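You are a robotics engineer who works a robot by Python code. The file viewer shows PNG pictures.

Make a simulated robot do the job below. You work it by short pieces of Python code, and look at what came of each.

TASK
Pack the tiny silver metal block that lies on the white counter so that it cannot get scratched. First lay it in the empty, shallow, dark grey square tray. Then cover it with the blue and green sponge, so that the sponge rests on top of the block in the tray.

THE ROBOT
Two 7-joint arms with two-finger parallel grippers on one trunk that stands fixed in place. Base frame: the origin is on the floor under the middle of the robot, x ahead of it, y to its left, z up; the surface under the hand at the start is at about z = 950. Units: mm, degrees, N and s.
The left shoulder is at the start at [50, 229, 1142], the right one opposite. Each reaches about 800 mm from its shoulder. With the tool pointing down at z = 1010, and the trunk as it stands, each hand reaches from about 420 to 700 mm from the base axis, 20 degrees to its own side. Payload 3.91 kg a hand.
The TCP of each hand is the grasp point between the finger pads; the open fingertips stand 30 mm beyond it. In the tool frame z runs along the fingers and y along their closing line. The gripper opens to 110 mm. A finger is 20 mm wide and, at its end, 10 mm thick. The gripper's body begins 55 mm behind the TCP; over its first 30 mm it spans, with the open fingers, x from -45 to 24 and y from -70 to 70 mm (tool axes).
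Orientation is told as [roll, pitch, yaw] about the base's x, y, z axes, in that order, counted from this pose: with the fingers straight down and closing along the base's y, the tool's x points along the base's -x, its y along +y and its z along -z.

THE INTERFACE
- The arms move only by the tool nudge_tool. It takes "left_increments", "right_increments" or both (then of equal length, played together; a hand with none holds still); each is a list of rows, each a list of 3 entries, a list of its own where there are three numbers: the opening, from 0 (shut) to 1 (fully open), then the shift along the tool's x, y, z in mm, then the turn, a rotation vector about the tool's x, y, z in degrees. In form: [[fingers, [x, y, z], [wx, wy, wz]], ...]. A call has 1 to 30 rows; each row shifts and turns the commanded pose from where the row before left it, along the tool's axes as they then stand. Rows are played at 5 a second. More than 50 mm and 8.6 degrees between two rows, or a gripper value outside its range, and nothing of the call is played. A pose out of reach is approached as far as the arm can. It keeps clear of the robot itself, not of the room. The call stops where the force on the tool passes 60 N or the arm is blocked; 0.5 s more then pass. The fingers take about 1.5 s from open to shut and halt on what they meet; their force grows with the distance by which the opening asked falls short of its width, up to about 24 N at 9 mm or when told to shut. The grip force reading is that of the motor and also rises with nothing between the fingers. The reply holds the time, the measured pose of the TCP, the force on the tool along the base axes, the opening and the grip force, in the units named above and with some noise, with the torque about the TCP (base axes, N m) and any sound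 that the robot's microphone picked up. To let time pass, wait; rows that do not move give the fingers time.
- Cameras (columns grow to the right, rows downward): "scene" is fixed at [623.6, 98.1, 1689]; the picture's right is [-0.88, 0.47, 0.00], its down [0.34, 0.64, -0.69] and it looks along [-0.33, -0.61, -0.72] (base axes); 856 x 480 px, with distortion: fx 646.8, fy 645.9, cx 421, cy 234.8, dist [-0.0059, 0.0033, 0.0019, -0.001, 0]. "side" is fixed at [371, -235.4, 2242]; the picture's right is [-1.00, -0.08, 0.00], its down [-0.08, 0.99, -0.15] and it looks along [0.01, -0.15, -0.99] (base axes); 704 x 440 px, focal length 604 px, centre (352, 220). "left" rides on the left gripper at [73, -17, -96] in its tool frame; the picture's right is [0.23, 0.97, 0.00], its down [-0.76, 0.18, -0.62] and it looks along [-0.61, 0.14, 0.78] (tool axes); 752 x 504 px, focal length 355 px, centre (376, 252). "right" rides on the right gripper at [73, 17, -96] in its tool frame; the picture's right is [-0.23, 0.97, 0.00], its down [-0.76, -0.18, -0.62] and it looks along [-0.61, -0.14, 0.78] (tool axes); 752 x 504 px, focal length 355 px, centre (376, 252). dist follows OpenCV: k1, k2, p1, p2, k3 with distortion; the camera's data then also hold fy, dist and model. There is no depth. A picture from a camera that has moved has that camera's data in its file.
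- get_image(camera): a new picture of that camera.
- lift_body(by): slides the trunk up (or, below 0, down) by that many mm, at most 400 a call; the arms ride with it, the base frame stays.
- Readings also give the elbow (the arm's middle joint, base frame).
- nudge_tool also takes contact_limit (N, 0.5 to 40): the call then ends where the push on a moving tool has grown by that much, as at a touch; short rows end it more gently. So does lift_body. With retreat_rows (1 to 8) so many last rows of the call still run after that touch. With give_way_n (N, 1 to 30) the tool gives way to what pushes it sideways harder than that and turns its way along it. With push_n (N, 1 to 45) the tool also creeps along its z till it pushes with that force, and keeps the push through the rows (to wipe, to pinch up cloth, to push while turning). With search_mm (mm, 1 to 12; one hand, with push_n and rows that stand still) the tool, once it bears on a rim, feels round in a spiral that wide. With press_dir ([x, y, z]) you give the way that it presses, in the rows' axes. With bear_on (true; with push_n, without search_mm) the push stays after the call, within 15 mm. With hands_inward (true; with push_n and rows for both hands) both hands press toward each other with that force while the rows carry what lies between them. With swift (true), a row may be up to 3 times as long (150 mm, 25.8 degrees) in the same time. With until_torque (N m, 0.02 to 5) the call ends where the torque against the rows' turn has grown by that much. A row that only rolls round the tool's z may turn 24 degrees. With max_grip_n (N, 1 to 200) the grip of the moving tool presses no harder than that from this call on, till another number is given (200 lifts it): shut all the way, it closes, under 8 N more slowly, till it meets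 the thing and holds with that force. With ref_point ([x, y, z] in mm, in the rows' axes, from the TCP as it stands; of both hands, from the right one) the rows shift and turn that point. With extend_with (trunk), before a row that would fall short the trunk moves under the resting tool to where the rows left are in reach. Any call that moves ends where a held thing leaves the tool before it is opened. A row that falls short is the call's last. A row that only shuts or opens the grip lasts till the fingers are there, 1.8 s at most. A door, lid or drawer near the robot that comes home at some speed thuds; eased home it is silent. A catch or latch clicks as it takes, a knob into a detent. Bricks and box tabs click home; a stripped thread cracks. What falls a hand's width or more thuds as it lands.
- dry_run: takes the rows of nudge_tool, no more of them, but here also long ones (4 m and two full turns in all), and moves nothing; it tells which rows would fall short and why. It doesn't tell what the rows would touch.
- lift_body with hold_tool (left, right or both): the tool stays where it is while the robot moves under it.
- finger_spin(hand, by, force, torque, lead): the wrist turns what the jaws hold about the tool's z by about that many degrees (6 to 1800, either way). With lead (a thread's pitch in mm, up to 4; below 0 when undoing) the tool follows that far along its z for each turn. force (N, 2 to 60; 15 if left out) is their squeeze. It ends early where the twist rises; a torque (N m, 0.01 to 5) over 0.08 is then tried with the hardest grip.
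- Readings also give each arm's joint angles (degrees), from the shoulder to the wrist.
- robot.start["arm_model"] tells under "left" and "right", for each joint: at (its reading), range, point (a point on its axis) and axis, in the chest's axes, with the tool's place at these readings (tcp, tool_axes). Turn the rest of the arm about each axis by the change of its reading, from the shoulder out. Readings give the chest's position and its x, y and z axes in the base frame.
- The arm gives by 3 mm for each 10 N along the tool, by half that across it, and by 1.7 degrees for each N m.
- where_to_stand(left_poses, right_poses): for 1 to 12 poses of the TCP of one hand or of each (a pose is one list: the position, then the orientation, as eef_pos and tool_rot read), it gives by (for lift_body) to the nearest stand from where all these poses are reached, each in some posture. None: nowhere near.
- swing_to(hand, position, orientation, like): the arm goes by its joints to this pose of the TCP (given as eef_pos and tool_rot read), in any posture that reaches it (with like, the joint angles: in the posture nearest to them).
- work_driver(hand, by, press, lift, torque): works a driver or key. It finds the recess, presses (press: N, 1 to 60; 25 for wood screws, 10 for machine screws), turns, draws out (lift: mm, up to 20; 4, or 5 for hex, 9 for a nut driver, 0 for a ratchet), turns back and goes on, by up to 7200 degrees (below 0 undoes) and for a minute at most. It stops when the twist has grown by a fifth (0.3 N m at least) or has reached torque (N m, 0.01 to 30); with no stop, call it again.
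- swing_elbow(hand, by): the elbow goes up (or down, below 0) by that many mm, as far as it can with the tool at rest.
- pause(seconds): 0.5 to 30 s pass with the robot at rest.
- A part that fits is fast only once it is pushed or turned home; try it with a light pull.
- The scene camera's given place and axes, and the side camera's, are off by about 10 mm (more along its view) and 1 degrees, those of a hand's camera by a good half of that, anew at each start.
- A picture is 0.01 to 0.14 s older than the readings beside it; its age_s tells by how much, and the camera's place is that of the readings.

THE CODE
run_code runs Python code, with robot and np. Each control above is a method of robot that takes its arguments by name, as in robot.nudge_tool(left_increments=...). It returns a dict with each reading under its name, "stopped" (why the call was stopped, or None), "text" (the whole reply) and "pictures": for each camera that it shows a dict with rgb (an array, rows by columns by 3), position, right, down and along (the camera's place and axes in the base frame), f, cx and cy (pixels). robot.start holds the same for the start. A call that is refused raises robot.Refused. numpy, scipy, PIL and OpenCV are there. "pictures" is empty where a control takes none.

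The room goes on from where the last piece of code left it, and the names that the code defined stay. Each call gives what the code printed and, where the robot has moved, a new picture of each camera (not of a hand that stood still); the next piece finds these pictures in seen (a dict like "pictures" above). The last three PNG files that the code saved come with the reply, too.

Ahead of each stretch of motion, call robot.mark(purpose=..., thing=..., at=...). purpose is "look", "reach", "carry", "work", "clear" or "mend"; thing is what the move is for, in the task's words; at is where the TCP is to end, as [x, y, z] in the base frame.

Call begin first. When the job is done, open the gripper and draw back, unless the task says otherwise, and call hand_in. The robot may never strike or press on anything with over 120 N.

Request:
begin()

```text
The code runs in /workdir/runs/start0.
time: 0.0
left_eef_pos: [348.9, -58.3, 1179.0]
left_tool_rot: [-0.1, -0.1, 0.1]
left_force: [-0.6, 0.7, 0.4]
left_wrist_torque: [0.01, 0.03, 0.04]
left_grip_width: 110.0
left_grasp_force: 0.1
left_joint angles: [116.8, 3.7, -77.4, 86.3, -63.3, 104.6, -90.9]
left_elbow: [325.8, 230.4, 1287.0]
right_eef_pos: [362.5, -429.7, 1169.1]
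right_tool_rot: [0.1, 0.0, 0.0]
right_force: [0.4, 0.1, -0.2]
right_wrist_torque: [-0.04, -0.01, 0.0]
right_grip_width: 109.9
right_grasp_force: 0.1
right_joint angles: [-3.3, 118.4, 20.5, 97.8, -59.1, 100.7, -163.3]
right_elbow: [77.8, -498.4, 1293.5]
trunk travel left (down, up): [-362.0, 141.0]
chest position: [-0.1, 0.6, 1141.1]
chest axes: [[1.0, 0.0, 0.0], [0.0, 1.0, 0.0], [0.0, 0.0, 1.0]]
at 0 s; pictures: scene, right, left, side
```

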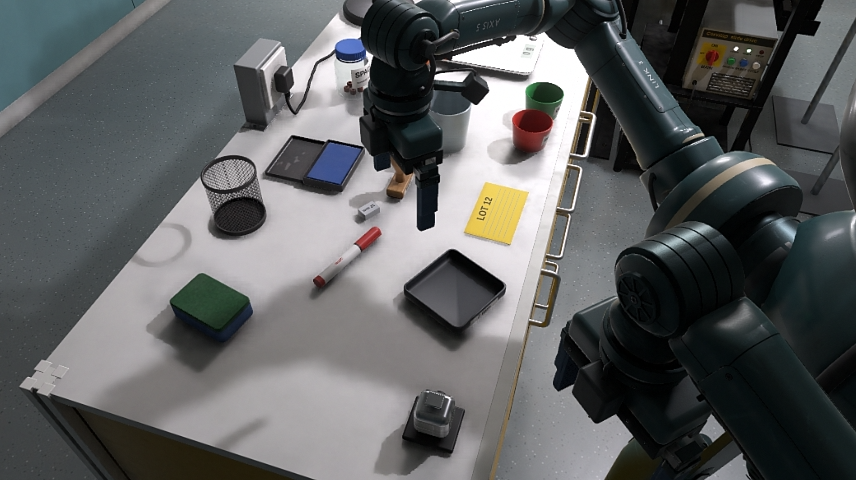

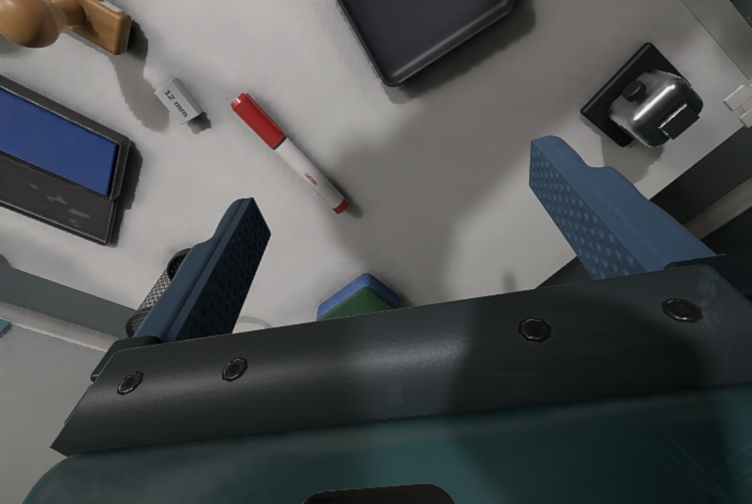

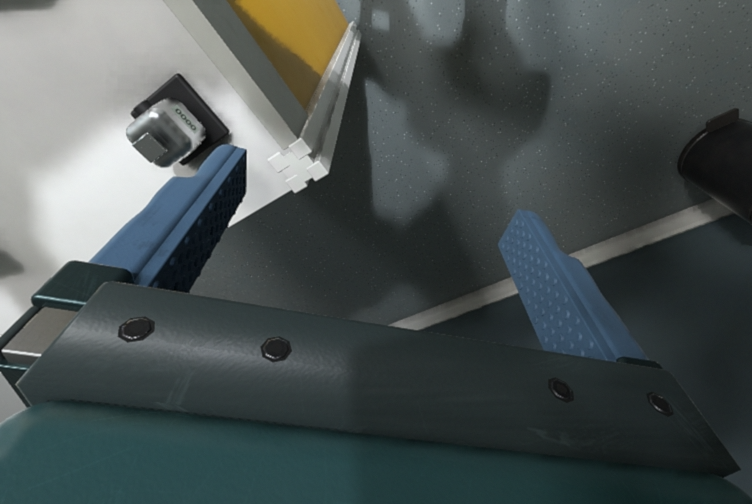

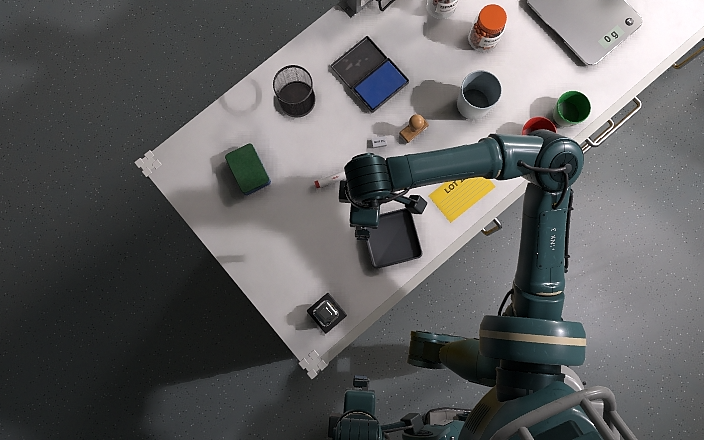

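```python
from PIL import Image
import cv2
S=robot.start
print(S.keys())
P=S['pictures']
for k,p in P.items():
    print(k,{a:(b if a!='rgb' else b.shape) for a,b in p.items()})
print(S['arm_model'])
def crop(p,x0,y0,x1,y1,s,name):
    im=Image.fromarray(p['rgb'][y0:y1,x0:x1]).resize(((x1-x0)*s,(y1-y0)*s),Image.BICUBIC)
    im.save(name)
crop(P['scene'],335,180,405,240,12,'a.png')
crop(P['right'],140,60,230,140,10,'b.png')
crop(P['side'],350,120,410,170,14,'c.png')
```

```text
dict_keys(['stopped', 'text', 'time', 'left_eef_pos', 'left_tool_rot', 'left_force', 'left_wrist_torque', 'left_grip_width', 'left_grasp_force', 'left_joint angles', 'left_elbow', 'right_eef_pos', 'right_tool_rot', 'right_force', 'right_wrist_torque', 'right_grip_width', 'right_grasp_force', 'right_joint angles', 'right_elbow', 'trunk travel left (down, up)', 'chest position', 'chest axes', 'pictures', 'arm_model'])
scene {'position': array([ 623.6,   98.1, 1689. ]), 'right': array([-0.8835,  0.4685,  0.    ]), 'down': array([ 0.3373,  0.636 , -0.694 ]), 'along': array([-0.3251, -0.6132, -0.7199]), 'f': 646.8, 'cx': 421.0, 'cy': 234.8, 'fy': 645.9, 'dist': array([-0.0059,  0.0033,  0.0019, -0.001 ,  0.    ]), 'model': 'radial', 'age_s': 0.071, 'rgb': (480, 856, 3)}
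right {'position': array([ 289.5, -410.6, 1264. ]), 'right': array([2.268e-01, 9.739e-01, 6.000e-04]), 'down': array([ 0.7624, -0.1779,  0.6221]), 'along': array([ 0.606 , -0.1406, -0.7829]), 'f': 355.2, 'cx': 376.0, 'cy': 252.0, 'age_s': 0.047, 'rgb': (504, 752, 3)}
left {'position': array([ 276.7,  -74.6, 1277.7]), 'right': array([-0.2301,  0.9731, -0.0016]), 'down': array([0.7607, 0.1808, 0.6234]), 'along': array([ 0.607 ,  0.1422, -0.7819]), 'f': 355.2, 'cx': 376.0, 'cy': 252.0, 'age_s': 0.051, 'rgb': (504, 752, 3)}
side {'position': array([ 371. , -235.4, 2242. ]), 'right': array([-0.9968, -0.0796,  0.    ]), 'down': array([-0.0787,  0.9854, -0.1507]), 'along': array([ 0.012 , -0.1503, -0.9886]), 'f': 604.4, 'cx': 352.0, 'cy': 220.0, 'age_s': 0.049, 'rgb': (440, 704, 3)}
{'left': {'at': [116.83, 3.73, -77.37, 86.27, -63.31, 104.57, -90.85], 'range': [[-66.0, 170.0], [-23.0, 147.0], [-147.0, 147.0], [2.0, 144.0], [-164.0, 164.0], [-115.0, 115.0], [-172.0, 172.0]], 'point': [[50.0, 164.6, 0.0], [50.0, 229.0, 0.0], [132.8, 235.1, 41.9], [325.2, 229.7, 144.1], [344.6, 139.4, 177.1], [347.8, -58.0, 228.6], [347.9, -58.0, 173.6]], 'axis': [[0.0, -1.0, 0.0], [-0.4514, 0.0, 0.8923], [-0.8904, -0.0651, -0.4504], [0.4532, -0.2182, -0.8643], [-0.0161, 0.9674, -0.2527], [0.9999, 0.0167, 0.0004], [-0.0004, 0.0011, 1.0]], 'slides': [False, False, False, False, False, False, False], 'tcp': [347.9, -58.2, 38.6], 'tool_axes': [[-1.0, -0.0018, -0.0004], [-0.0018, 1.0, -0.0011], [0.0004, -0.0011, -1.0]]}, 'right': {'at': [-3.29, 118.41, 20.45, 97.75, -59.06, 100.74, -163.27], 'range': [[-66.0, 170.0], [-23.0, 147.0], [-147.0, 147.0], [2.0, 144.0], [-164.0, 164.0], [-115.0, 115.0], [-172.0, 172.0]], 'point': [[50.0, -164.6, 0.0], [50.0, -229.0, 0.0], [52.5, -310.8, 44.2], [77.5, -498.4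, 152.3], [171.0, -488.1, 180.3], [362.9, -430.3, 218.4], [362.9, -430.3, 163.4]], 'axis': [[0.0, -1.0, 0.0], [-0.9983, 0.0, 0.0575], [0.0273, -0.8796, 0.4749], [-0.3015, 0.4457, 0.8429], [0.9407, 0.2834, 0.1866], [-0.2885, 0.9575, 0.0004], [0.0001, 0.0005, -1.0]], 'slides': [False, False, False, False, False, False, False], 'tcp': [362.9, -430.2, 28.4], 'tool_axes': [[-1.0, -0.0007, -0.0001], [-0.0007, 1.0, 0.0005], [0.0001, 0.0005, -1.0]]}}
at 0 s; pictures: a.png, b.png, c.png
```

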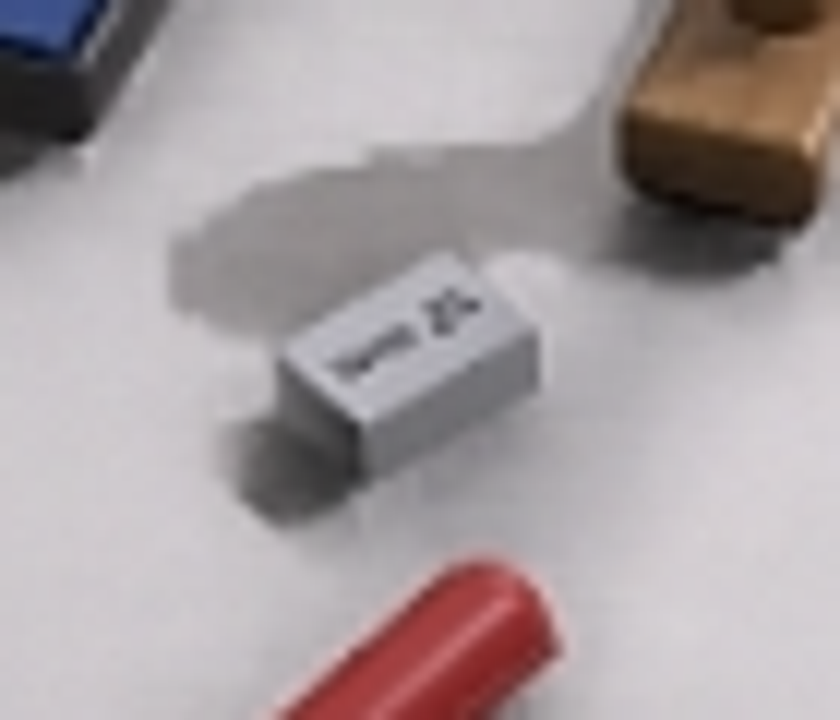

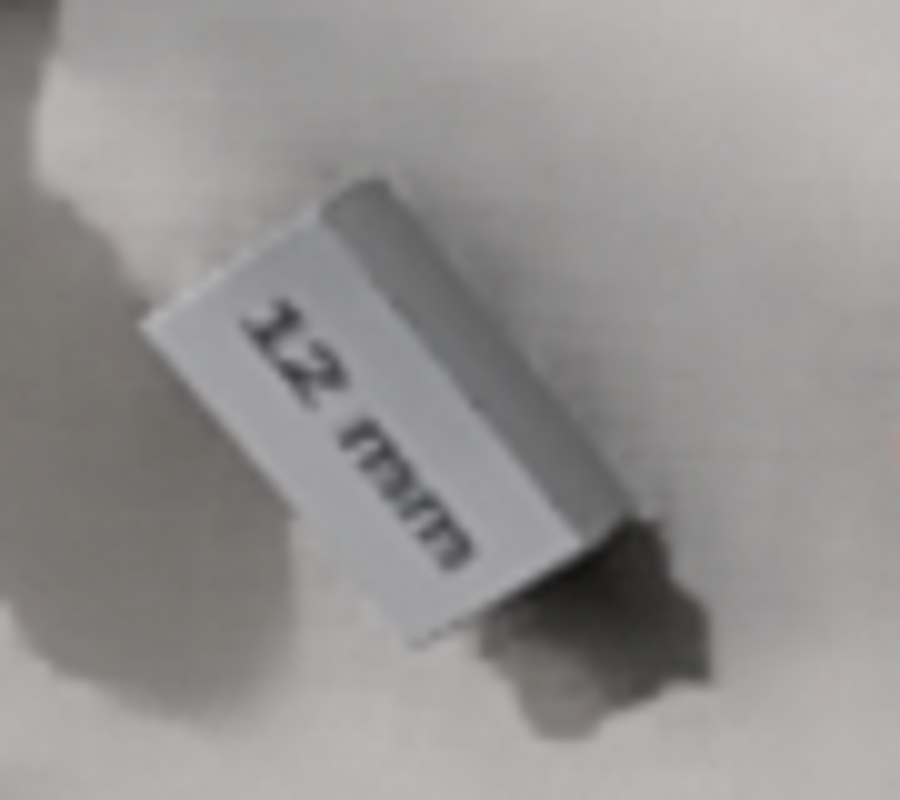

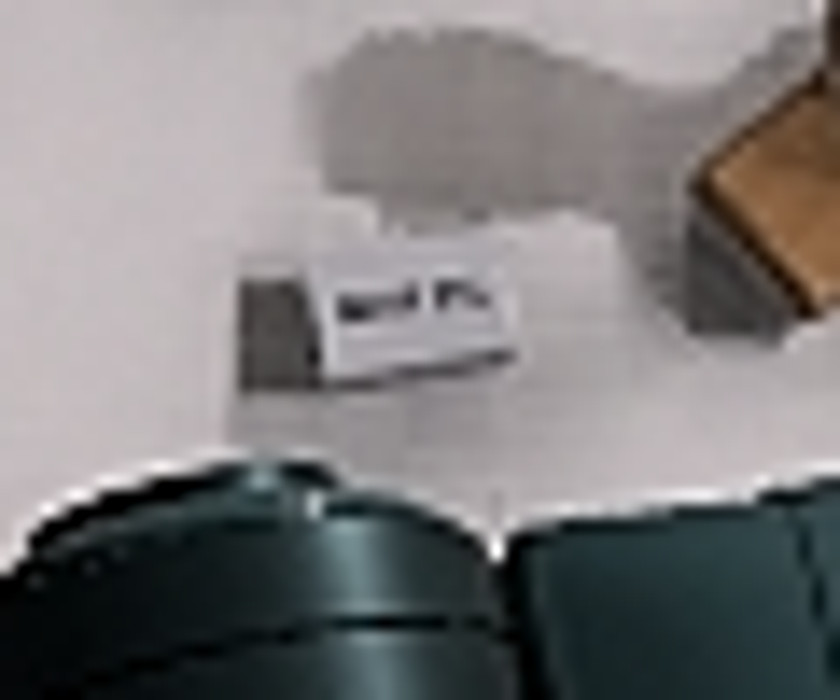

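```python
def ray(p,u,v):
    if 'dist' in p:
        K=np.array([[p['f'],0,p['cx']],[0,p['fy'],p['cy']],[0,0,1]])
        x,y=cv2.undistortPoints(np.array([[[u,v]]],float),K,np.array(p['dist']))[0,0]
    else:
        x,y=(u-p['cx'])/p['f'],(v-p['cy'])/p['f']
    d=p['along']+x*p['right']+y*p['down']
    return np.array(p['position'],float),d/np.linalg.norm(d)
def onz(p,u,v,z):
    o,d=ray(p,u,v); return o+d*(z-o[2])/d[2]
def tri(obs):
    A=np.zeros((3,3));b=np.zeros(3)
    rs=[ray(*o) for o in obs]
    for o,d in rs:
        M=np.eye(3)-np.outer(d,d);A+=M;b+=M@o
    x=np.linalg.solve(A,b)
    return x,[round(float(np.linalg.norm(np.cross(x-o,d))),1) for o,d in rs]
def proj(p,X):
    q=np.array(X,float)-p['position']
    x,y,z=q@p['right'],q@p['down'],q@p['along']
    if 'dist' in p:
        K=np.array([[p['f'],0,p['cx']],[0,p['fy'],p['cy']],[0,0,1]])
        return cv2.projectPoints(np.array([[x,y,z]]),np.zeros(3),np.zeros(3),K,np.array(p['dist']))[0][0,0]
    return np.array([p['cx']+p['f']*x/z,p['cy']+p['f']*y/z])
np.set_printoptions(precision=1,suppress=True)
def cc(x0,y0,s,pts): return [(x0+u/s-.5,y0+v/s-.5) for u,v in pts]
# top corners: A (12 end, far), B (12 end, near), C (mm end near), D (mm end far)
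bs=cc(335,180,12,[(447,249),(538,327),(364,424),(279,345)])
br=cc(140,60,10,[(143,323),(320,212),(590,543),(415,645)])
bd=cc(350,120,14,[(497,238),(516,350),(327,380),(308,265)])
for a,b,c in zip(bs,br,bd):
    print(tri([(P['scene'],*a),(P['right'],*b),(P['side'],*c)]),onz(P['scene'],*a,962),onz(P['right'],*b,962),onz(P['side'],*c,962))
crop(P['scene'],390,235,520,345,8,'a.png')
crop(P['scene'],150,260,270,355,8,'b.png')
crop(P['side'],205,125,445,285,5,'c.png')
```

```text
(array([ 328.5, -617. ,  960.3]), [10.3, 13.5, 3.4]) [ 329.8 -629.1  962. ] [ 323.6 -600.7  962. ] [ 329.3 -620.   962. ]
(array([ 324.2, -598.1,  960.6]), [9.5, 13.7, 4.5]) [ 325.5 -609.1  962. ] [ 319.5 -582.2  962. ] [ 325.  -602.2  962. ]
(array([ 353. , -590.8,  961.2]), [9.9, 14.1, 4.5]) [ 354.2 -603.   962. ] [ 347.2 -575.   962. ] [ 354.1 -595.1  962. ]
(array([ 357.2, -610. ,  960.7]), [10.2, 13.7, 3.8]) [ 358.  -622.4  962. ] [ 351.5 -593.8  962. ] [ 358.4 -613.3  962. ]
at 0 s; pictures: a.png, b.png, c.png
```

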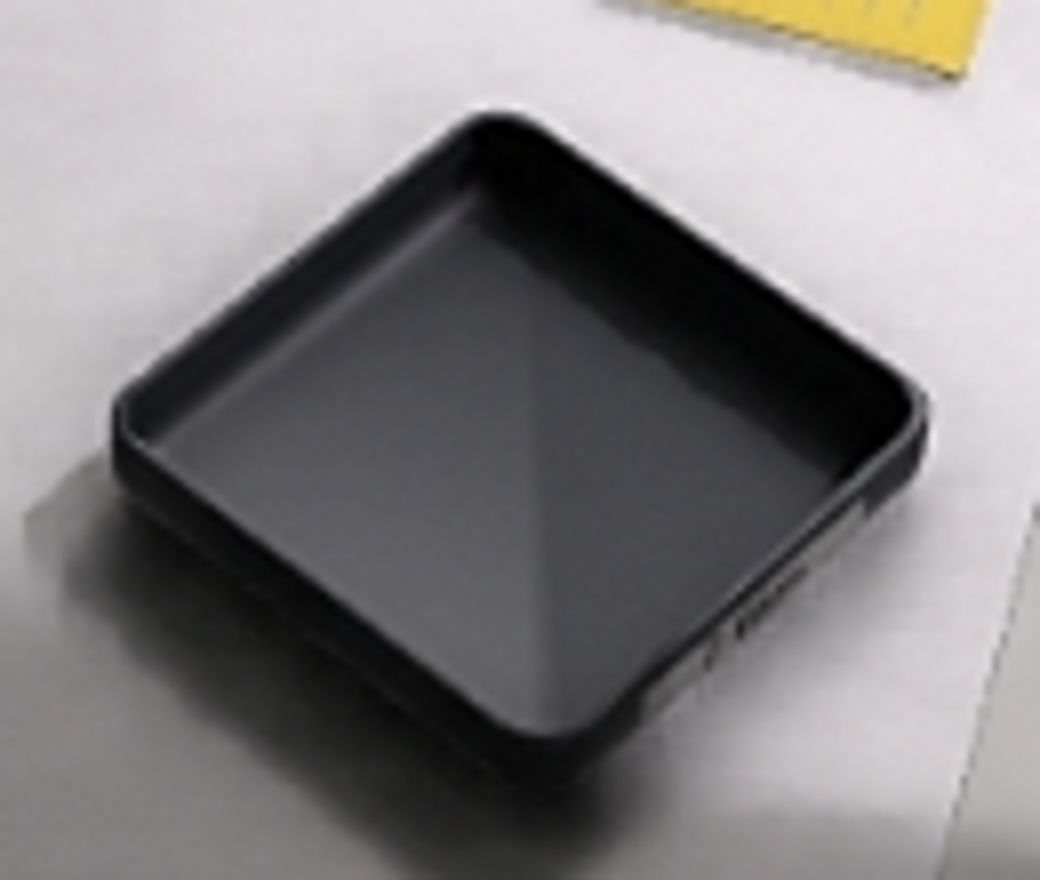

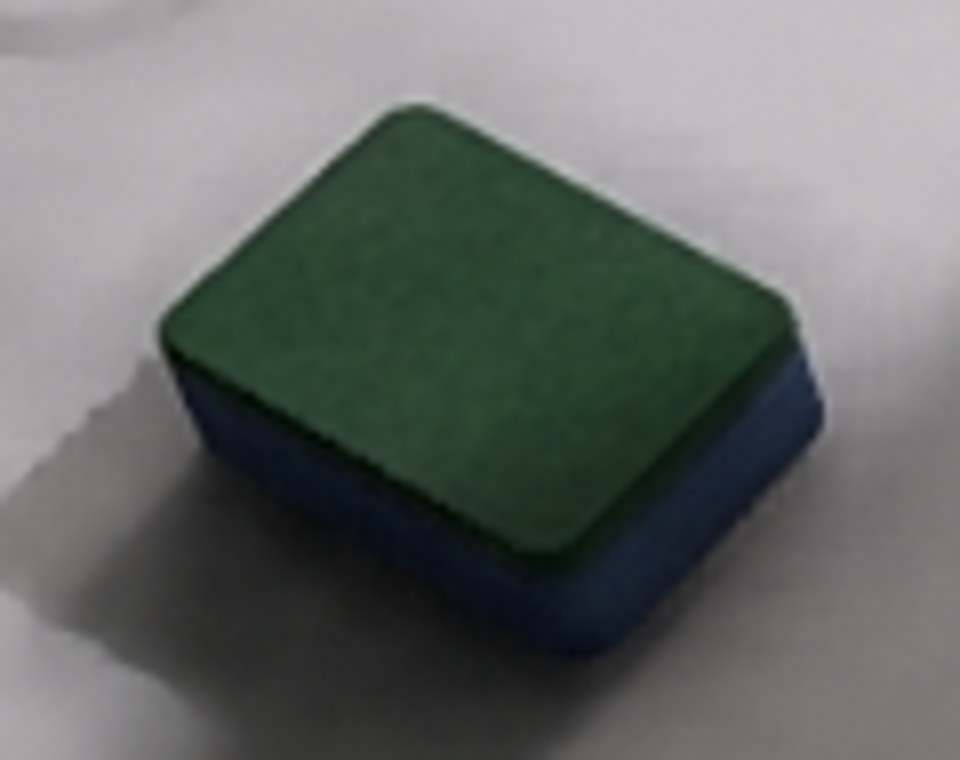

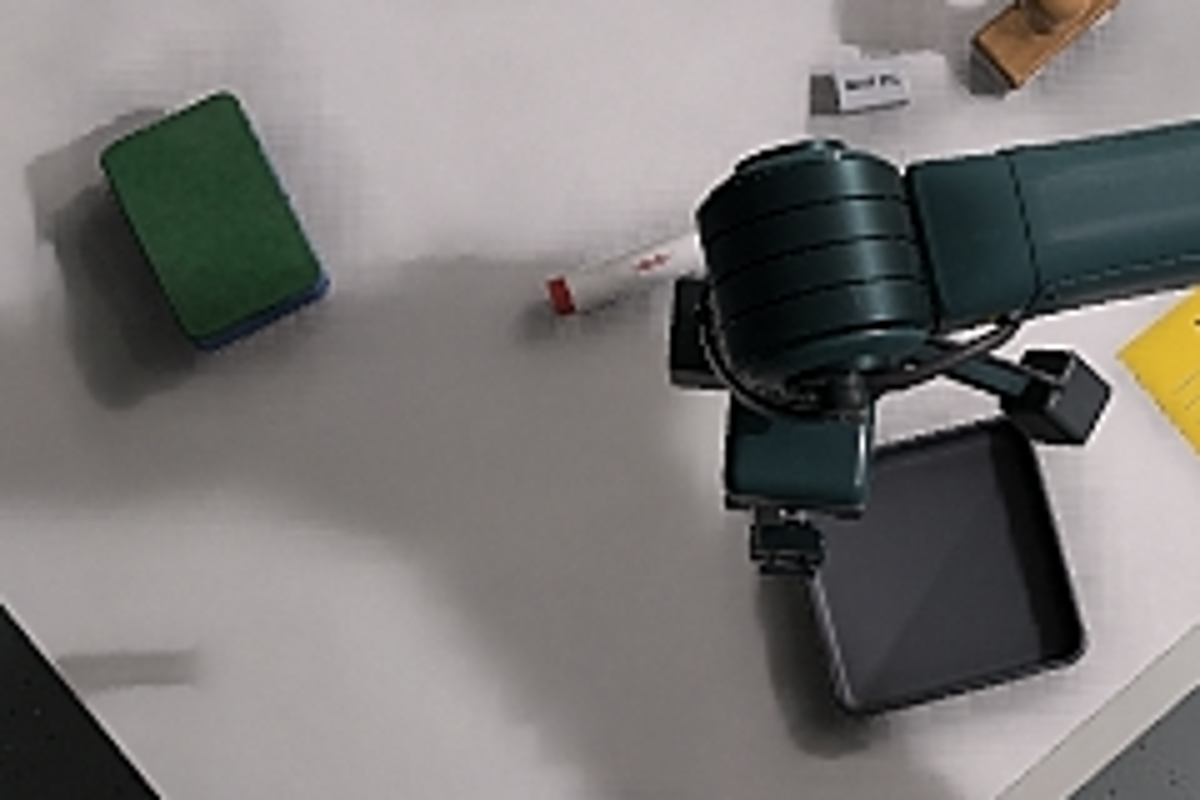

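```python
ts=cc(390,235,8,[(497,88),(950,412),(545,765),(90,420)])
for z in (970,975):
    T=np.array([onz(P['scene'],*a,z) for a in ts]);print(T,T.mean(0))
    for i in range(4):
        d=T[(i+1)%4]-T[i];print(np.linalg.norm(d),np.degrees(np.arctan2(d[1],d[0])))
ss=cc(150,260,8,[(410,85),(815,305),(550,572),(143,335)])
sd=cc(205,125,5,[(232,84),(328,277),(197,346),(95,152)])
Sp=np.array([onz(P['scene'],*a,980) for a in ss]);print(Sp,Sp.mean(0))
for i in range(4):
    d=Sp[(i+1)%4]-Sp[i];print(np.linalg.norm(d),np.degrees(np.arctan2(d[1],d[0])))
Sp=np.array([onz(P['side'],*a,980) for a in sd]);print(Sp,Sp.mean(0))
for i in range(4):
    d=Sp[(i+1)%4]-Sp[i];print(np.linalg.norm(d),np.degrees(np.arctan2(d[1],d[0])))
for a,b in zip(ss,sd): print(tri([(P['scene'],*a),(P['side'],*b)]))
for n,uv,z in [('stamp near corners',(386.5,195),950),('stamp',(402,199),950),('marker cap',(378,231),958),('marker end',(317,283),958),('pad corner',(342,192),950),('pad c2',(365,153),950),('pad c3',(301,183),950)]:
    print(n,onz(P['scene'],*uv,z))
print('stamp knob',tri([(P['side'],417,122),(P['right'],30,15)]))
crop(P['right'],200,170,300,270,9,'a.png')
crop(P['right'],500,115,600,215,9,'b.png')
crop(P['right'],0,0,752,330,2,'c.png')
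from scipy.spatial.transform import Rotation as Rot
R0=np.diag([-1.,1,-1])
def Rof(rpy): return Rot.from_euler('xyz',rpy,degrees=True).as_matrix()@R0
Rt=Rof(S['right_tool_rot']);pt=np.array(S['right_eef_pos'])
for y in (-55,55):
    for x in (-10,10):
        print(x,y,proj(P['right'],pt+Rt@[x,y,30]))
```

```text
[[ 268.4 -472.5  970. ]
 [ 236.1 -365.5  970. ]
 [ 339.1 -332.9  970. ]
 [ 373.2 -436.1  970. ]] [ 304.2 -401.7  970. ]
111.83416409988646 106.75809513380756
107.98450743065617 17.56705891958412
108.70370077537216 -71.69050378840487
111.01607974456938 -160.81812736745772
[[ 270.8 -468.6  975. ]
 [ 238.8 -362.2  975. ]
 [ 341.1 -329.9  975. ]
 [ 375.  -432.4  975. ]] [ 306.4 -398.3  975. ]
111.05645781268281 106.75809513380754
107.2335720521398 17.56705891958416
107.9477640523167 -71.69050378840487
110.2440625001705 -160.81812736745766
[[ 617.9 -592.5  980. ]
 [ 568.8 -509.1  980. ]
 [ 625.1 -475.1  980. ]
 [ 673.6 -557.4  980. ]] [ 621.3 -533.5  980. ]
96.77309730838012 120.49934395221274
65.75112383235562 31.149256802182276
95.4781436568561 -59.495994774687105
65.78632237198794 -147.72299561521092
[[ 617.1 -580.9  980. ]
 [ 567.4 -499.6  980. ]
 [ 619.9 -465.4  980. ]
 [ 672.6 -546.3  980. ]] [ 619.3 -523.   980. ]
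95.3032426899254 121.45924227765055
62.7228332400823 33.12201020091403
96.55242603626988 -56.91971632992338
65.43060692348739 -148.007056300956
(array([ 616.3, -577.7,  994.2]), [1.9, 1.9])
(array([ 567.7, -498. ,  991.6]), [2.2, 2.2])
(array([ 621.5, -464.7,  990.6]), [3.8, 3.8])
(array([ 670.9, -543.2,  994.4]), [1.7, 1.7])
stamp near corners [ 297.5 -641.2  950. ]
stamp [ 278.9 -620.1  950. ]
marker cap [ 349.5 -563.7  958. ]
marker end [ 473.9 -509.2  958. ]
pad corner [ 360.9 -683.4  950. ]
pad c2 [ 282.9 -760.7  950. ]
pad c3 [ 414.1 -737.7  950. ]
stamp knob (array([ 259.3, -660.7,  955.2]), [1.7, 1.7])
-10 -55 [256.5 249.1]
10 -55 [235.6 211.8]
-10 55 [509.6 200.4]
10 55 [509.6 154.2]
at 0 s; pictures: a.png, b.png, c.png
```

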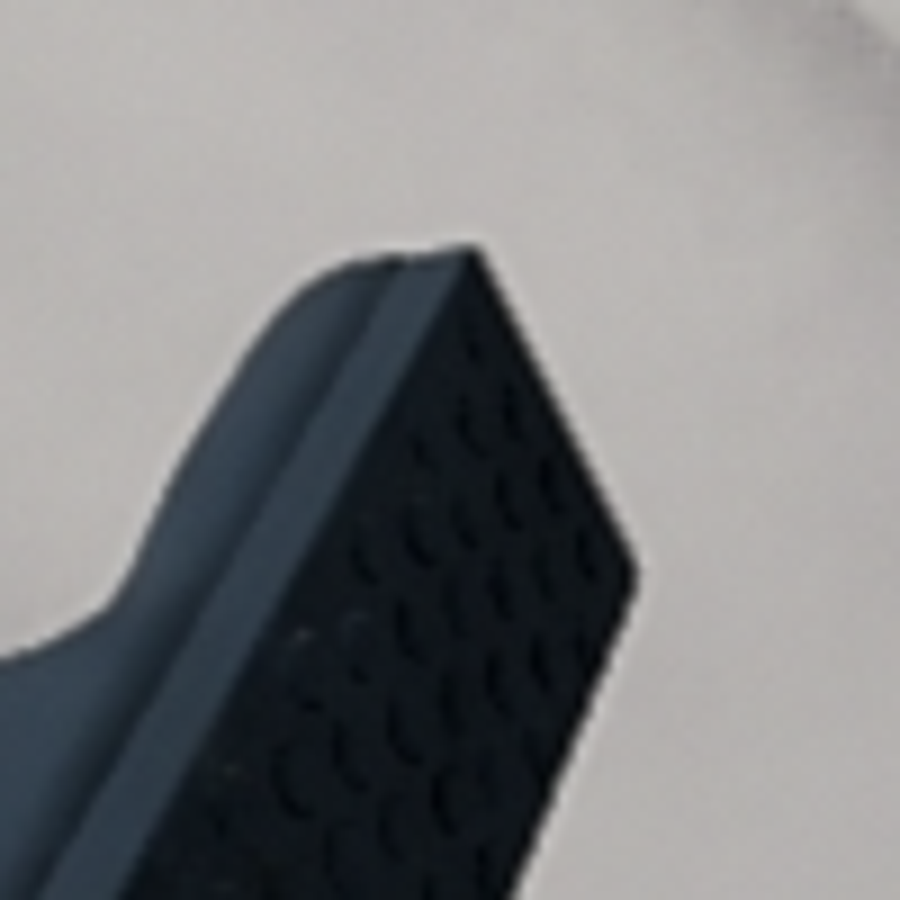

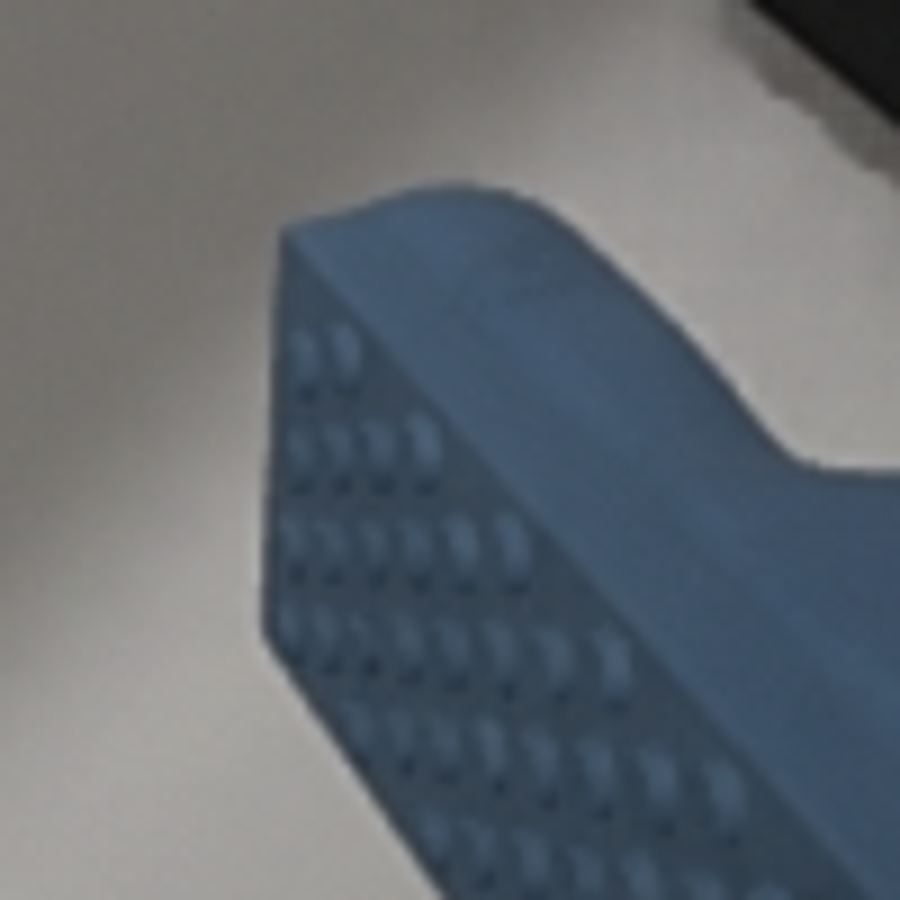

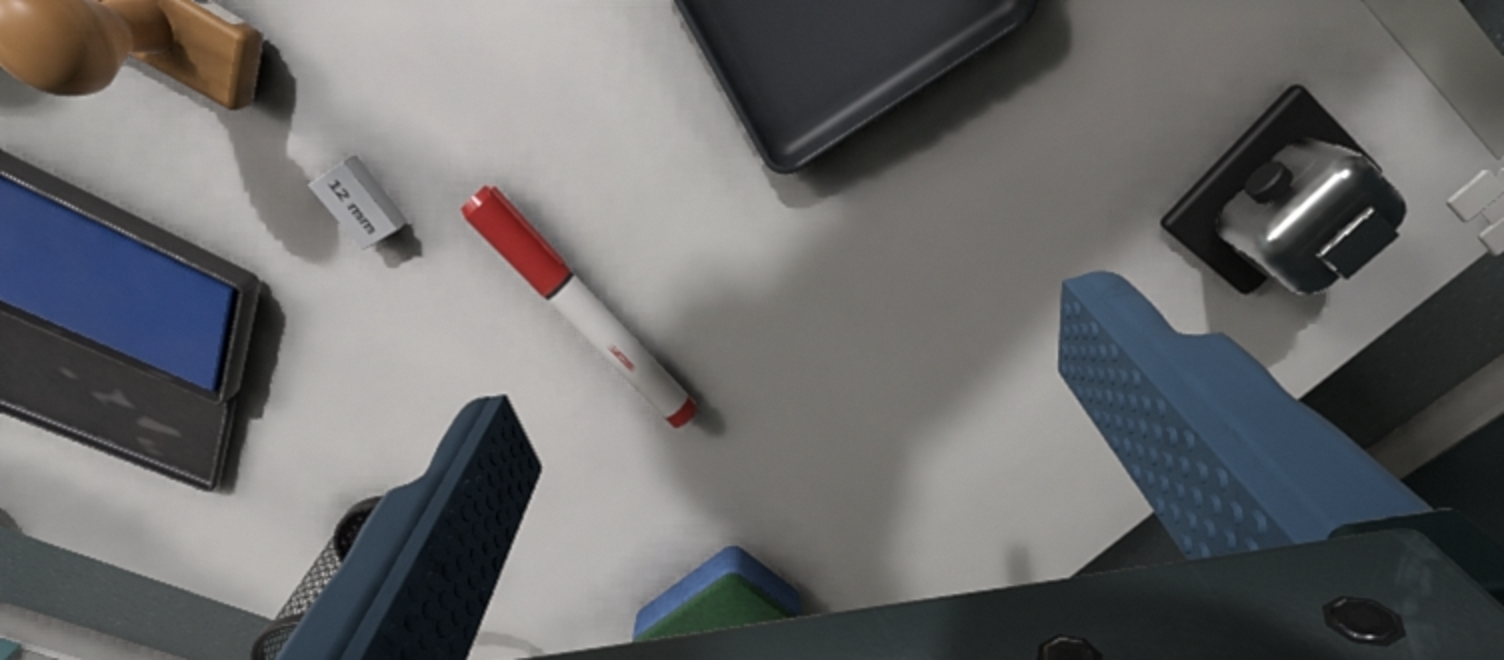

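```python
crop(P['scene'],250,120,450,300,7,'a.png')
crop(P['scene'],390,375,480,465,10,'b.png')
crop(P['side'],290,20,450,200,7,'c.png')
for y in (-55,55,65):
    for x in (-10,10):
        print(x,y,proj(P['scene'],pt+Rt@[x,y,30]))
```

```text
-10 -55 [381.4 177.9]
10 -55 [395.3 173.1]
-10 55 [421.3 231.6]
10 55 [436.1 226. ]
-10 65 [425.3 237. ]
10 65 [440.1 231.3]
at 0 s; pictures: a.png, b.png, c.png
```

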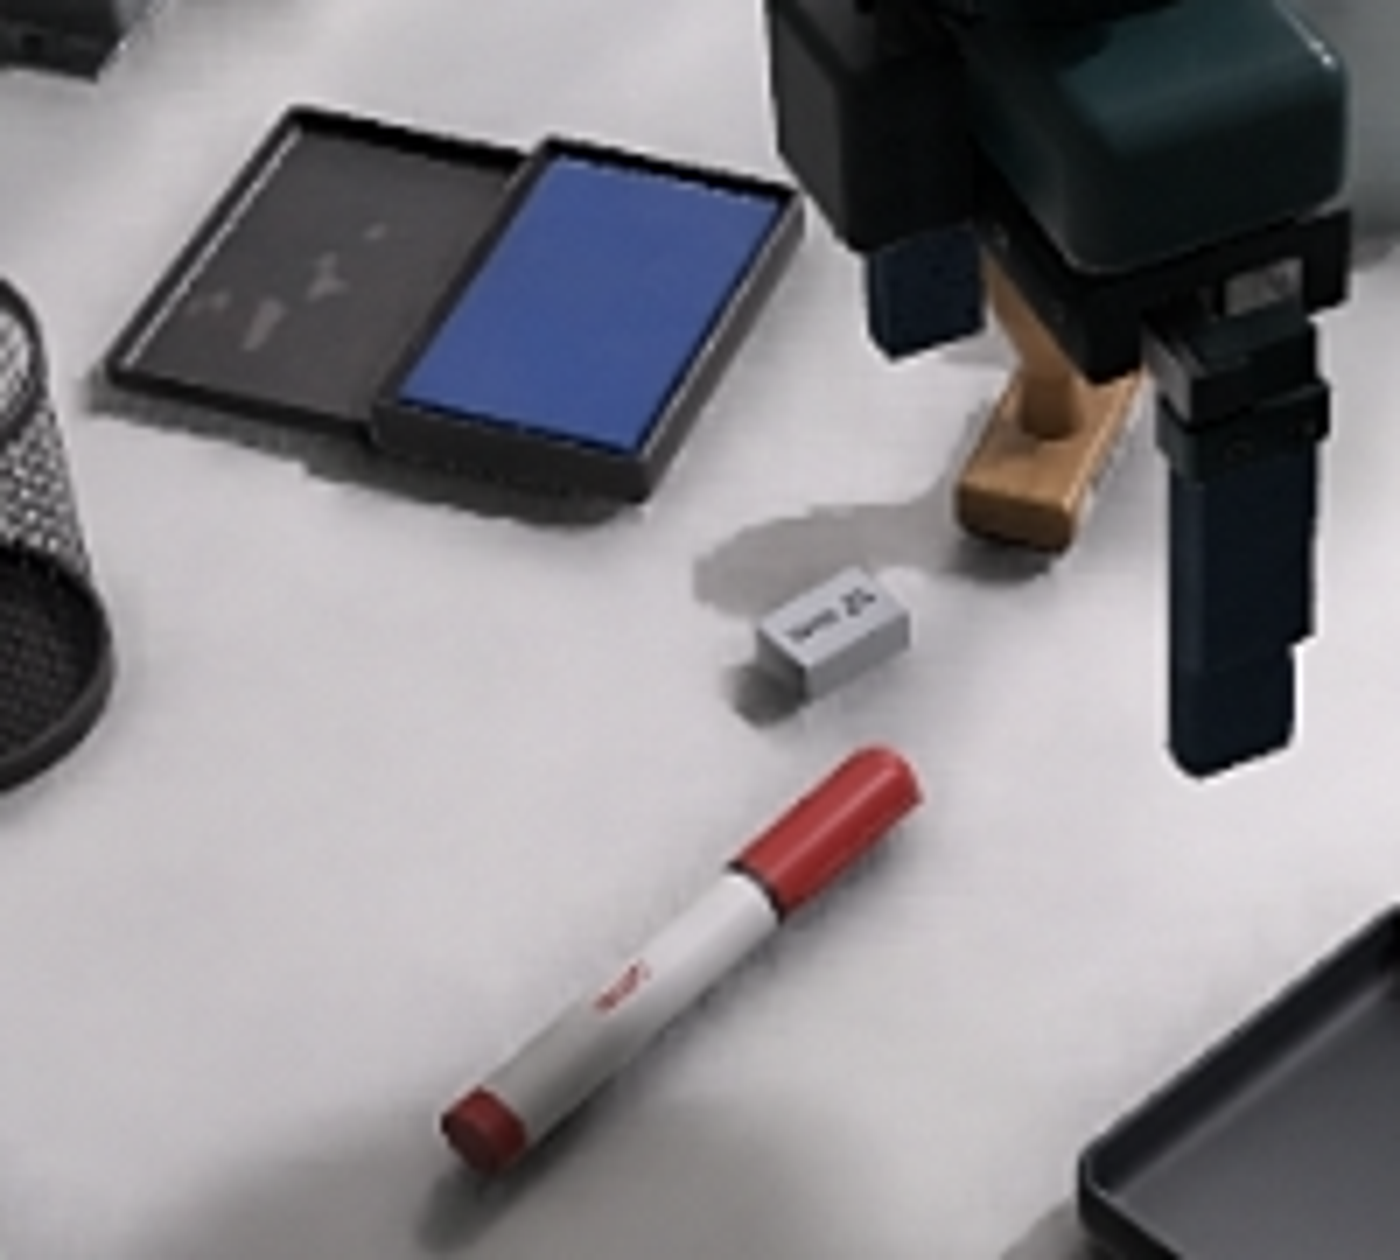

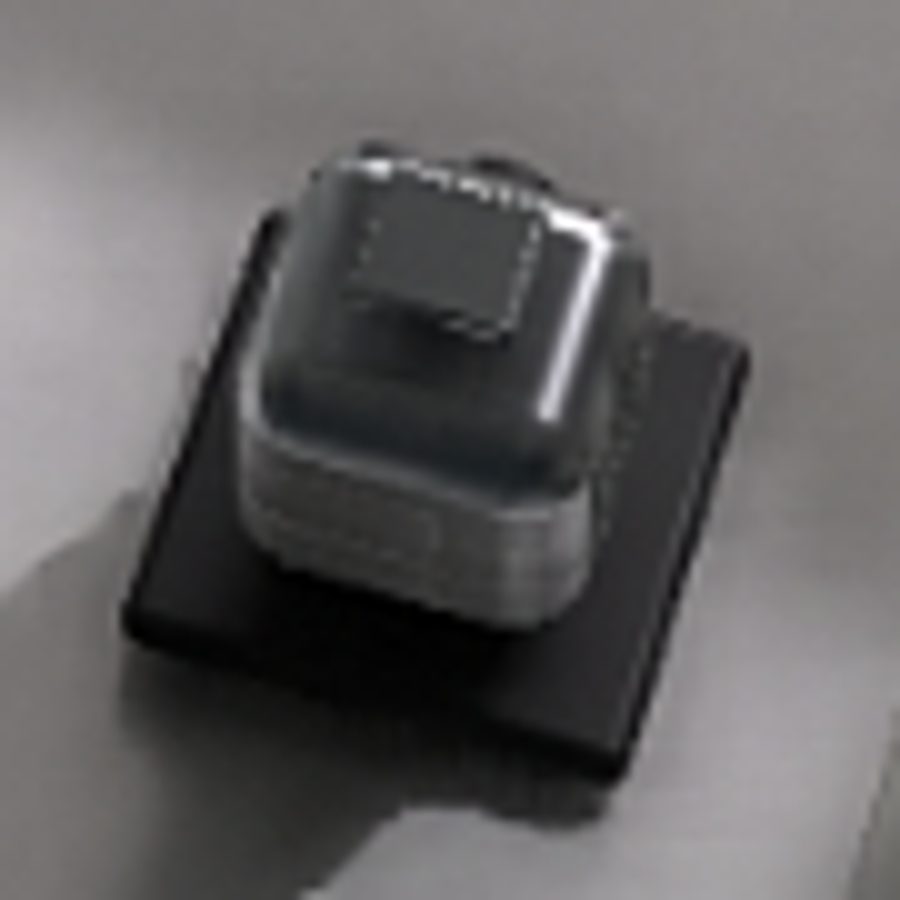

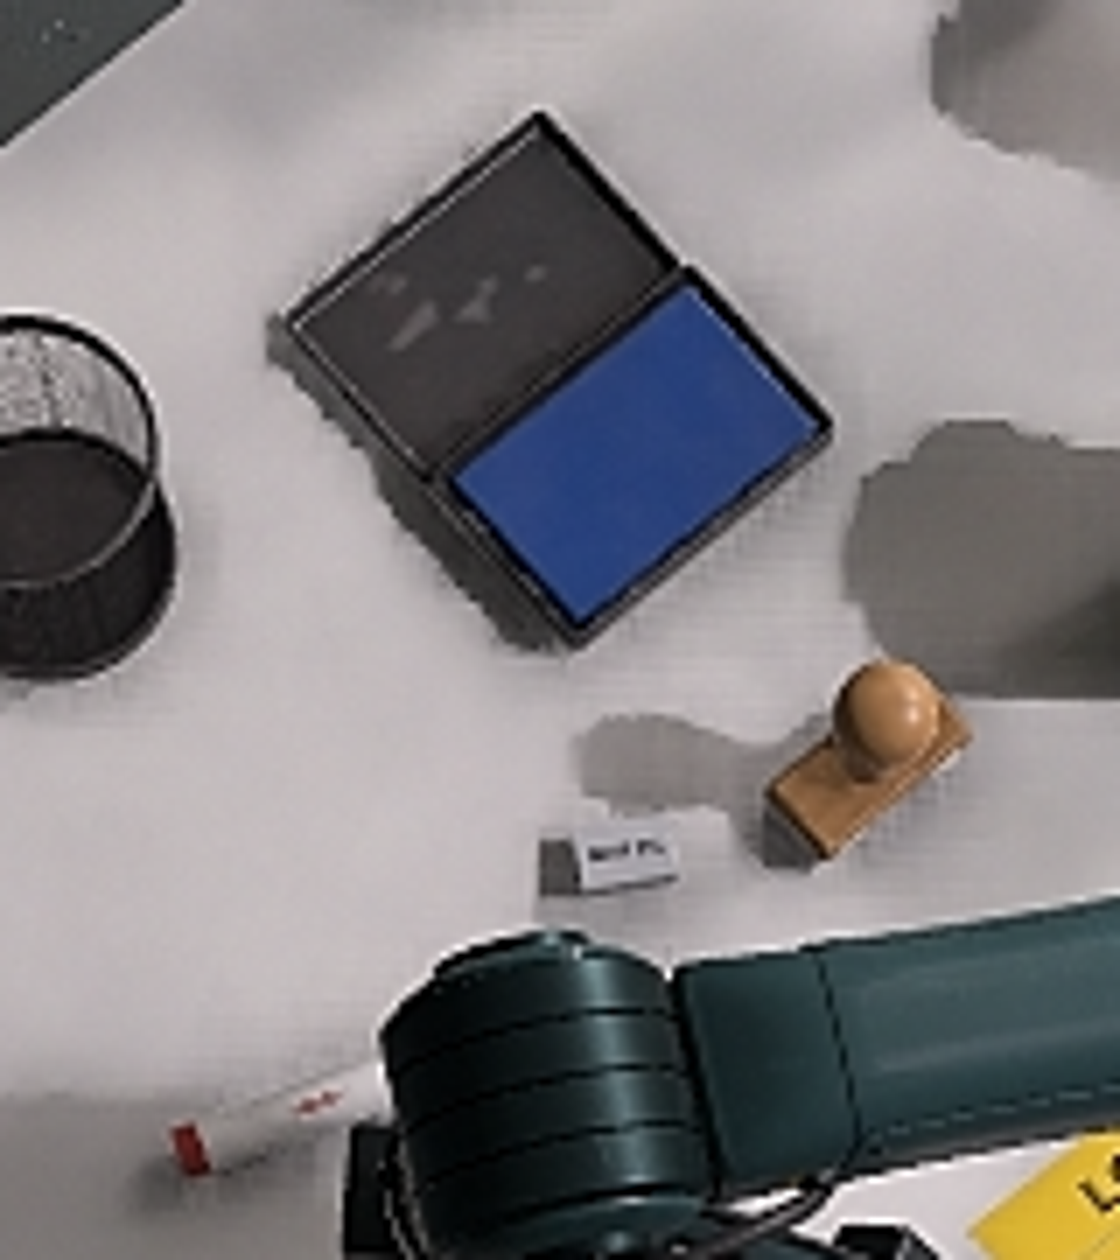

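```python
from scipy.optimize import least_squares
views={'scene':('scene',P['scene']),'side':('side',P['side']),'r0':('right',P['right'])}
OBS=[];FIX=[]
def add(name,view,uv,s=0.7): OBS.append((name,view,np.array(uv,float),s))
for i in range(4):
    add('b%d'%i,'scene',bs[i],.4);add('b%d'%i,'r0',br[i],.5);add('b%d'%i,'side',bd[i],.5)
    add('s%d'%i,'scene',ss[i],1);add('s%d'%i,'side',sd[i],1)
names=['p0','p1','p2','p3','st1','st2','st3','logo']
a=cc(250,120,7,[(400,402),(634,450),(782,200),(558,153),(325,282),(260,320),(212,301),(623,987)])
b=cc(290,20,7,[(453,481),(580,625),(818,425),(690,282),(476,304),(415,324),(391,284),(318,1103)])
c=cc(0,0,2,[(215,392),(235,290),(0,0),(0,0),(112,402),(158,428),(140,446),(622,358)])
for n,x,y,z in zip(names,a,b,c):
    add(n,'scene',x);add(n,'side',y)
    if z[0]>0: add(n,'r0',z,1)
add('c0','scene',cc(390,375,10,[(750,345)])[0]);add('c0','r0',(648,42),1.5);add('c0','side',(346.5,315),1.5)
add('c1','scene',cc(390,375,10,[(268,205)])[0]);add('c1','r0',(581,111),1.5);add('c1','side',(327,291.5),1.5)
add('knob','side',cc(290,20,7,[(887,712)])[0]);add('knob','r0',(27,17),3)
tipuv={(10,-55):cc(200,170,9,[(475,243)])[0],(-10,-55):cc(200,170,9,[(640,575)])[0],(10,55):cc(500,115,9,[(283,228)])[0],(-10,55):cc(500,115,9,[(262,632)])[0]}
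for (x,y),uv in tipuv.items(): FIX.append((pt+Rt@[x,y,30],'r0',np.array(uv),1.5))
FIX.append((pt+Rt@[-10,-55,30],'scene',np.array(cc(250,120,7,[(890,358)])[0]),.8))
FIX.append((pt+Rt@[10,-55,30],'scene',np.array(cc(250,120,7,[(985,327)])[0]),.8))
FIX.append((pt+Rt@[-10,55,30],'scene',np.array(cc(250,120,7,[(1168,748)])[0]),1))
FIX.append((pt+Rt@[0,65,29],'scene',np.array(cc(250,120,7,[(1245,765)])[0]),1))
def corr(p,c):
    M=np.array([p['right'],p['down'],p['along']]).T
    q=dict(p);q['position']=p['position']+M@c[:3]
    M2=M@Rot.from_rotvec(np.radians(c[3:6])).as_matrix()
    q['right'],q['down'],q['along']=M2.T
    return q
cams=['scene','side','right']
ZP={'b%d'%i:(962,6) for i in range(4)}
def BA(verbose=True):
    global C,X
    ns=sorted({o[0] for o in OBS})
    x0=[0]*18
    for n in ns:
        x0+=list(tri([(views[v][1],*uv) for m,v,uv,s in OBS if m==n])[0])
    def res(x):
        cs={k:x[6*i:6*i+6] for i,k in enumerate(cams)}
        V={k:corr(p,cs[c]) for k,(c,p) in views.items()}
        Xs={n:x[18+3*i:21+3*i] for i,n in enumerate(ns)}
        r=[(proj(V[v],Xs[n])-uv)/s for n,v,uv,s in OBS]+[(proj(V[v],Q)-uv)/s for Q,v,uv,s in FIX]
        r+=[cs['scene']/[10,10,15,1,1,1],cs['side']/[10,10,15,1,1,1],cs['right']/[6,6,8,.7,.7,.7]]
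        r+=[[(Xs[n][2]-z)/s for n,(z,s) in ZP.items()]]
        for g in (['b0','b1','b2','b3'],['s0','s1','s2','s3'],['p0','p1','p2','p3']):
            zz=np.array([Xs[n][2] for n in g]);r.append((zz-zz.mean())/.3)
        return np.concatenate(r)
    sol=least_squares(res,np.array(x0,float),loss='soft_l1',f_scale=2)
    x=sol.x
    C={k:x[6*i:6*i+6] for i,k in enumerate(cams)};X={n:x[18+3*i:21+3*i] for i,n in enumerate(ns)}
    r=res(x)
    print('rms',np.sqrt((r**2).mean()),{k:np.round(v,2).tolist() for k,v in C.items()})
    for i,o in enumerate(OBS+FIX):
        if np.abs(r[2*i:2*i+2]).max()>2: print('res',o[0],o[1],r[2*i:2*i+2])
    if verbose:
        for n in ns: print(n,X[n])
BA()
print(np.mean([X['b%d'%i] for i in range(4)],0))
```

```text
rms 0.4115758978694257 {'scene': [3.86, 0.43, 7.32, -0.48, 0.19, -0.59], 'side': [0.18, -1.14, 17.01, -0.34, -0.01, 0.17], 'right': [-7.8, 5.35, 0.77, -0.3, 0.27, -0.32]}
b0 [ 329.7 -610.9  962.5]
b1 [ 325.4 -592.3  962.5]
b2 [ 353.5 -585.2  962.5]
b3 [ 357.7 -604.   962.5]
c0 [ 381.5 -225.6  954.3]
c1 [ 425.2 -269.5  954.9]
knob [ 268.  -636.3 1002.4]
logo [ 428.8 -512.1  966.6]
p0 [ 403.7 -711.8  963.5]
p1 [ 361.1 -668.8  963.5]
p2 [ 291.3 -739.8  963.5]
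p3 [ 334.1 -783.2  963.5]
s0 [ 612.7 -572.9  980.2]
s1 [ 564.  -492.5  980.2]
s2 [ 618.4 -459.   980.2]
s3 [ 667.2 -538.6  980.2]
st1 [ 400.8 -775.5  953.2]
st2 [ 420.3 -767.3  952. ]
st3 [ 427.6 -781.6  952.8]
[ 341.6 -598.1  962.5]
at 0 s; pictures: none, as the robot has not moved
```

```python
from scipy.spatial.transform import Slerp
from scipy.special import comb
last=S
def pose(r): return np.array(r['right_eef_pos'],float),Rof(r['right_tool_rot'])
def torows(p,R,seq):
    rows=[]
    for g,q,Q in seq:
        rows.append([float(g),(R.T@(np.array(q)-p)).tolist(),np.degrees(Rot.from_matrix(R.T@Q).as_rotvec()).tolist()])
        p,R=np.array(q,float),Q
    return rows
def ease(t): return .35*t+.65*(3*t*t-2*t**3)
def curve(pts,Ra,Rb,ga,gb,n,r0=0,r1=1,g0=0,g1=.8):
    pts=np.array(pts,float);k=len(pts)-1
    sl=Slerp([0,1],Rot.from_matrix([Ra,Rb]));out=[]
    for i in range(1,n+1):
        t=i/n;s=ease(t)
        q=sum(comb(k,j)*s**j*(1-s)**(k-j)*pts[j] for j in range(k+1))
        out.append((ga+(gb-ga)*np.clip((t-g0)/(g1-g0),0,1),q,sl(min(1,ease(np.clip((t-r0)/(r1-r0),0,1)))).as_matrix()))
    return out
sc=corr(P['scene'],C['scene'])
T=np.array([onz(sc,*a,972) for a in ts]);print(T,T.mean(0))
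p,R=pose(S)
for tilt in (0,15,22):
  for ty in (-72,18):
    W=[([342,-598,1050],[0,0,14]),([342,-598,982],[0,0,14]),([342,-598,1050],[0,0,14]),([303,-388,1040],[0,0,18]),([303,-388,985],[0,0,18]),([303,-388,1060],[0,0,18]),
       ([605,-498,1060],[0,-tilt,-59]),([611,-508,987],[0,-tilt,-59]),([605,-498,1060],[0,-tilt,-59]),([301,-380,1060],[0,-tilt,ty]),([301,-380,1000],[0,-tilt,ty])]
    try:
        r=robot.dry_run(right_increments=torows(p,R,[(1,q,Rof(o)) for q,o in W]));print(tilt,ty,r['text'])
    except robot.Refused as e: print(e)
print(Rof([0,-20,-59])[:,2]*100)
```

```text
[[ 268.6 -458.3  972. ]
 [ 235.7 -354.1  972. ]
 [ 336.9 -321.5  972. ]
 [ 371.5 -421.9  972. ]] [ 303.1 -389.   972. ]
0 -72 right hand would fall short: row 1, 2, 3, 4, 7, 8, 9 (row 1: joint 6, 7 at its end (1 is at the shoulder); short by 131.0 mm and 8.0 degrees; another posture of the arm reaches the last pose; with extend_with the robot looks for a place from which the rows are in reach)
0 18 right hand would fall short: row 1, 2, 3, 4, 7, 8, 9 (row 1: joint 6, 7 at its end (1 is at the shoulder); short by 131.0 mm and 8.0 degrees; another posture of the arm reaches the last pose; with extend_with the robot looks for a place from which the rows are in reach)
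15 -72 right hand would fall short: row 1, 2, 3, 4 (row 1: joint 6, 7 at its end (1 is at the shoulder); short by 131.0 mm and 8.0 degrees; another posture of the arm reaches the last pose; with extend_with the robot looks for a place from which the rows are in reach)
15 18 right hand would fall short: row 1, 2, 3, 4 (row 1: joint 6, 7 at its end (1 is at the shoulder); short by 131.0 mm and 8.0 degrees; another posture of the arm reaches the last pose; with extend_with the robot looks for a place from which the rows are in reach)
22 -72 right hand would fall short: row 1, 2, 3, 4 (row 1: joint 6, 7 at its end (1 is at the shoulder); short by 131.0 mm and 8.0 degrees; another posture of the arm reaches the last pose; with extend_with the robot looks for a place from which the rows are in reach)
22 18 right hand would fall short: row 1, 2, 3, 4 (row 1: joint 6, 7 at its end (1 is at the shoulder); short by 131.0 mm and 8.0 degrees; another posture of the arm reaches the last pose; with extend_with the robot looks for a place from which the rows are in reach)
[ 17.6 -29.3 -94. ]
at 0 s; pictures: scene, side
```

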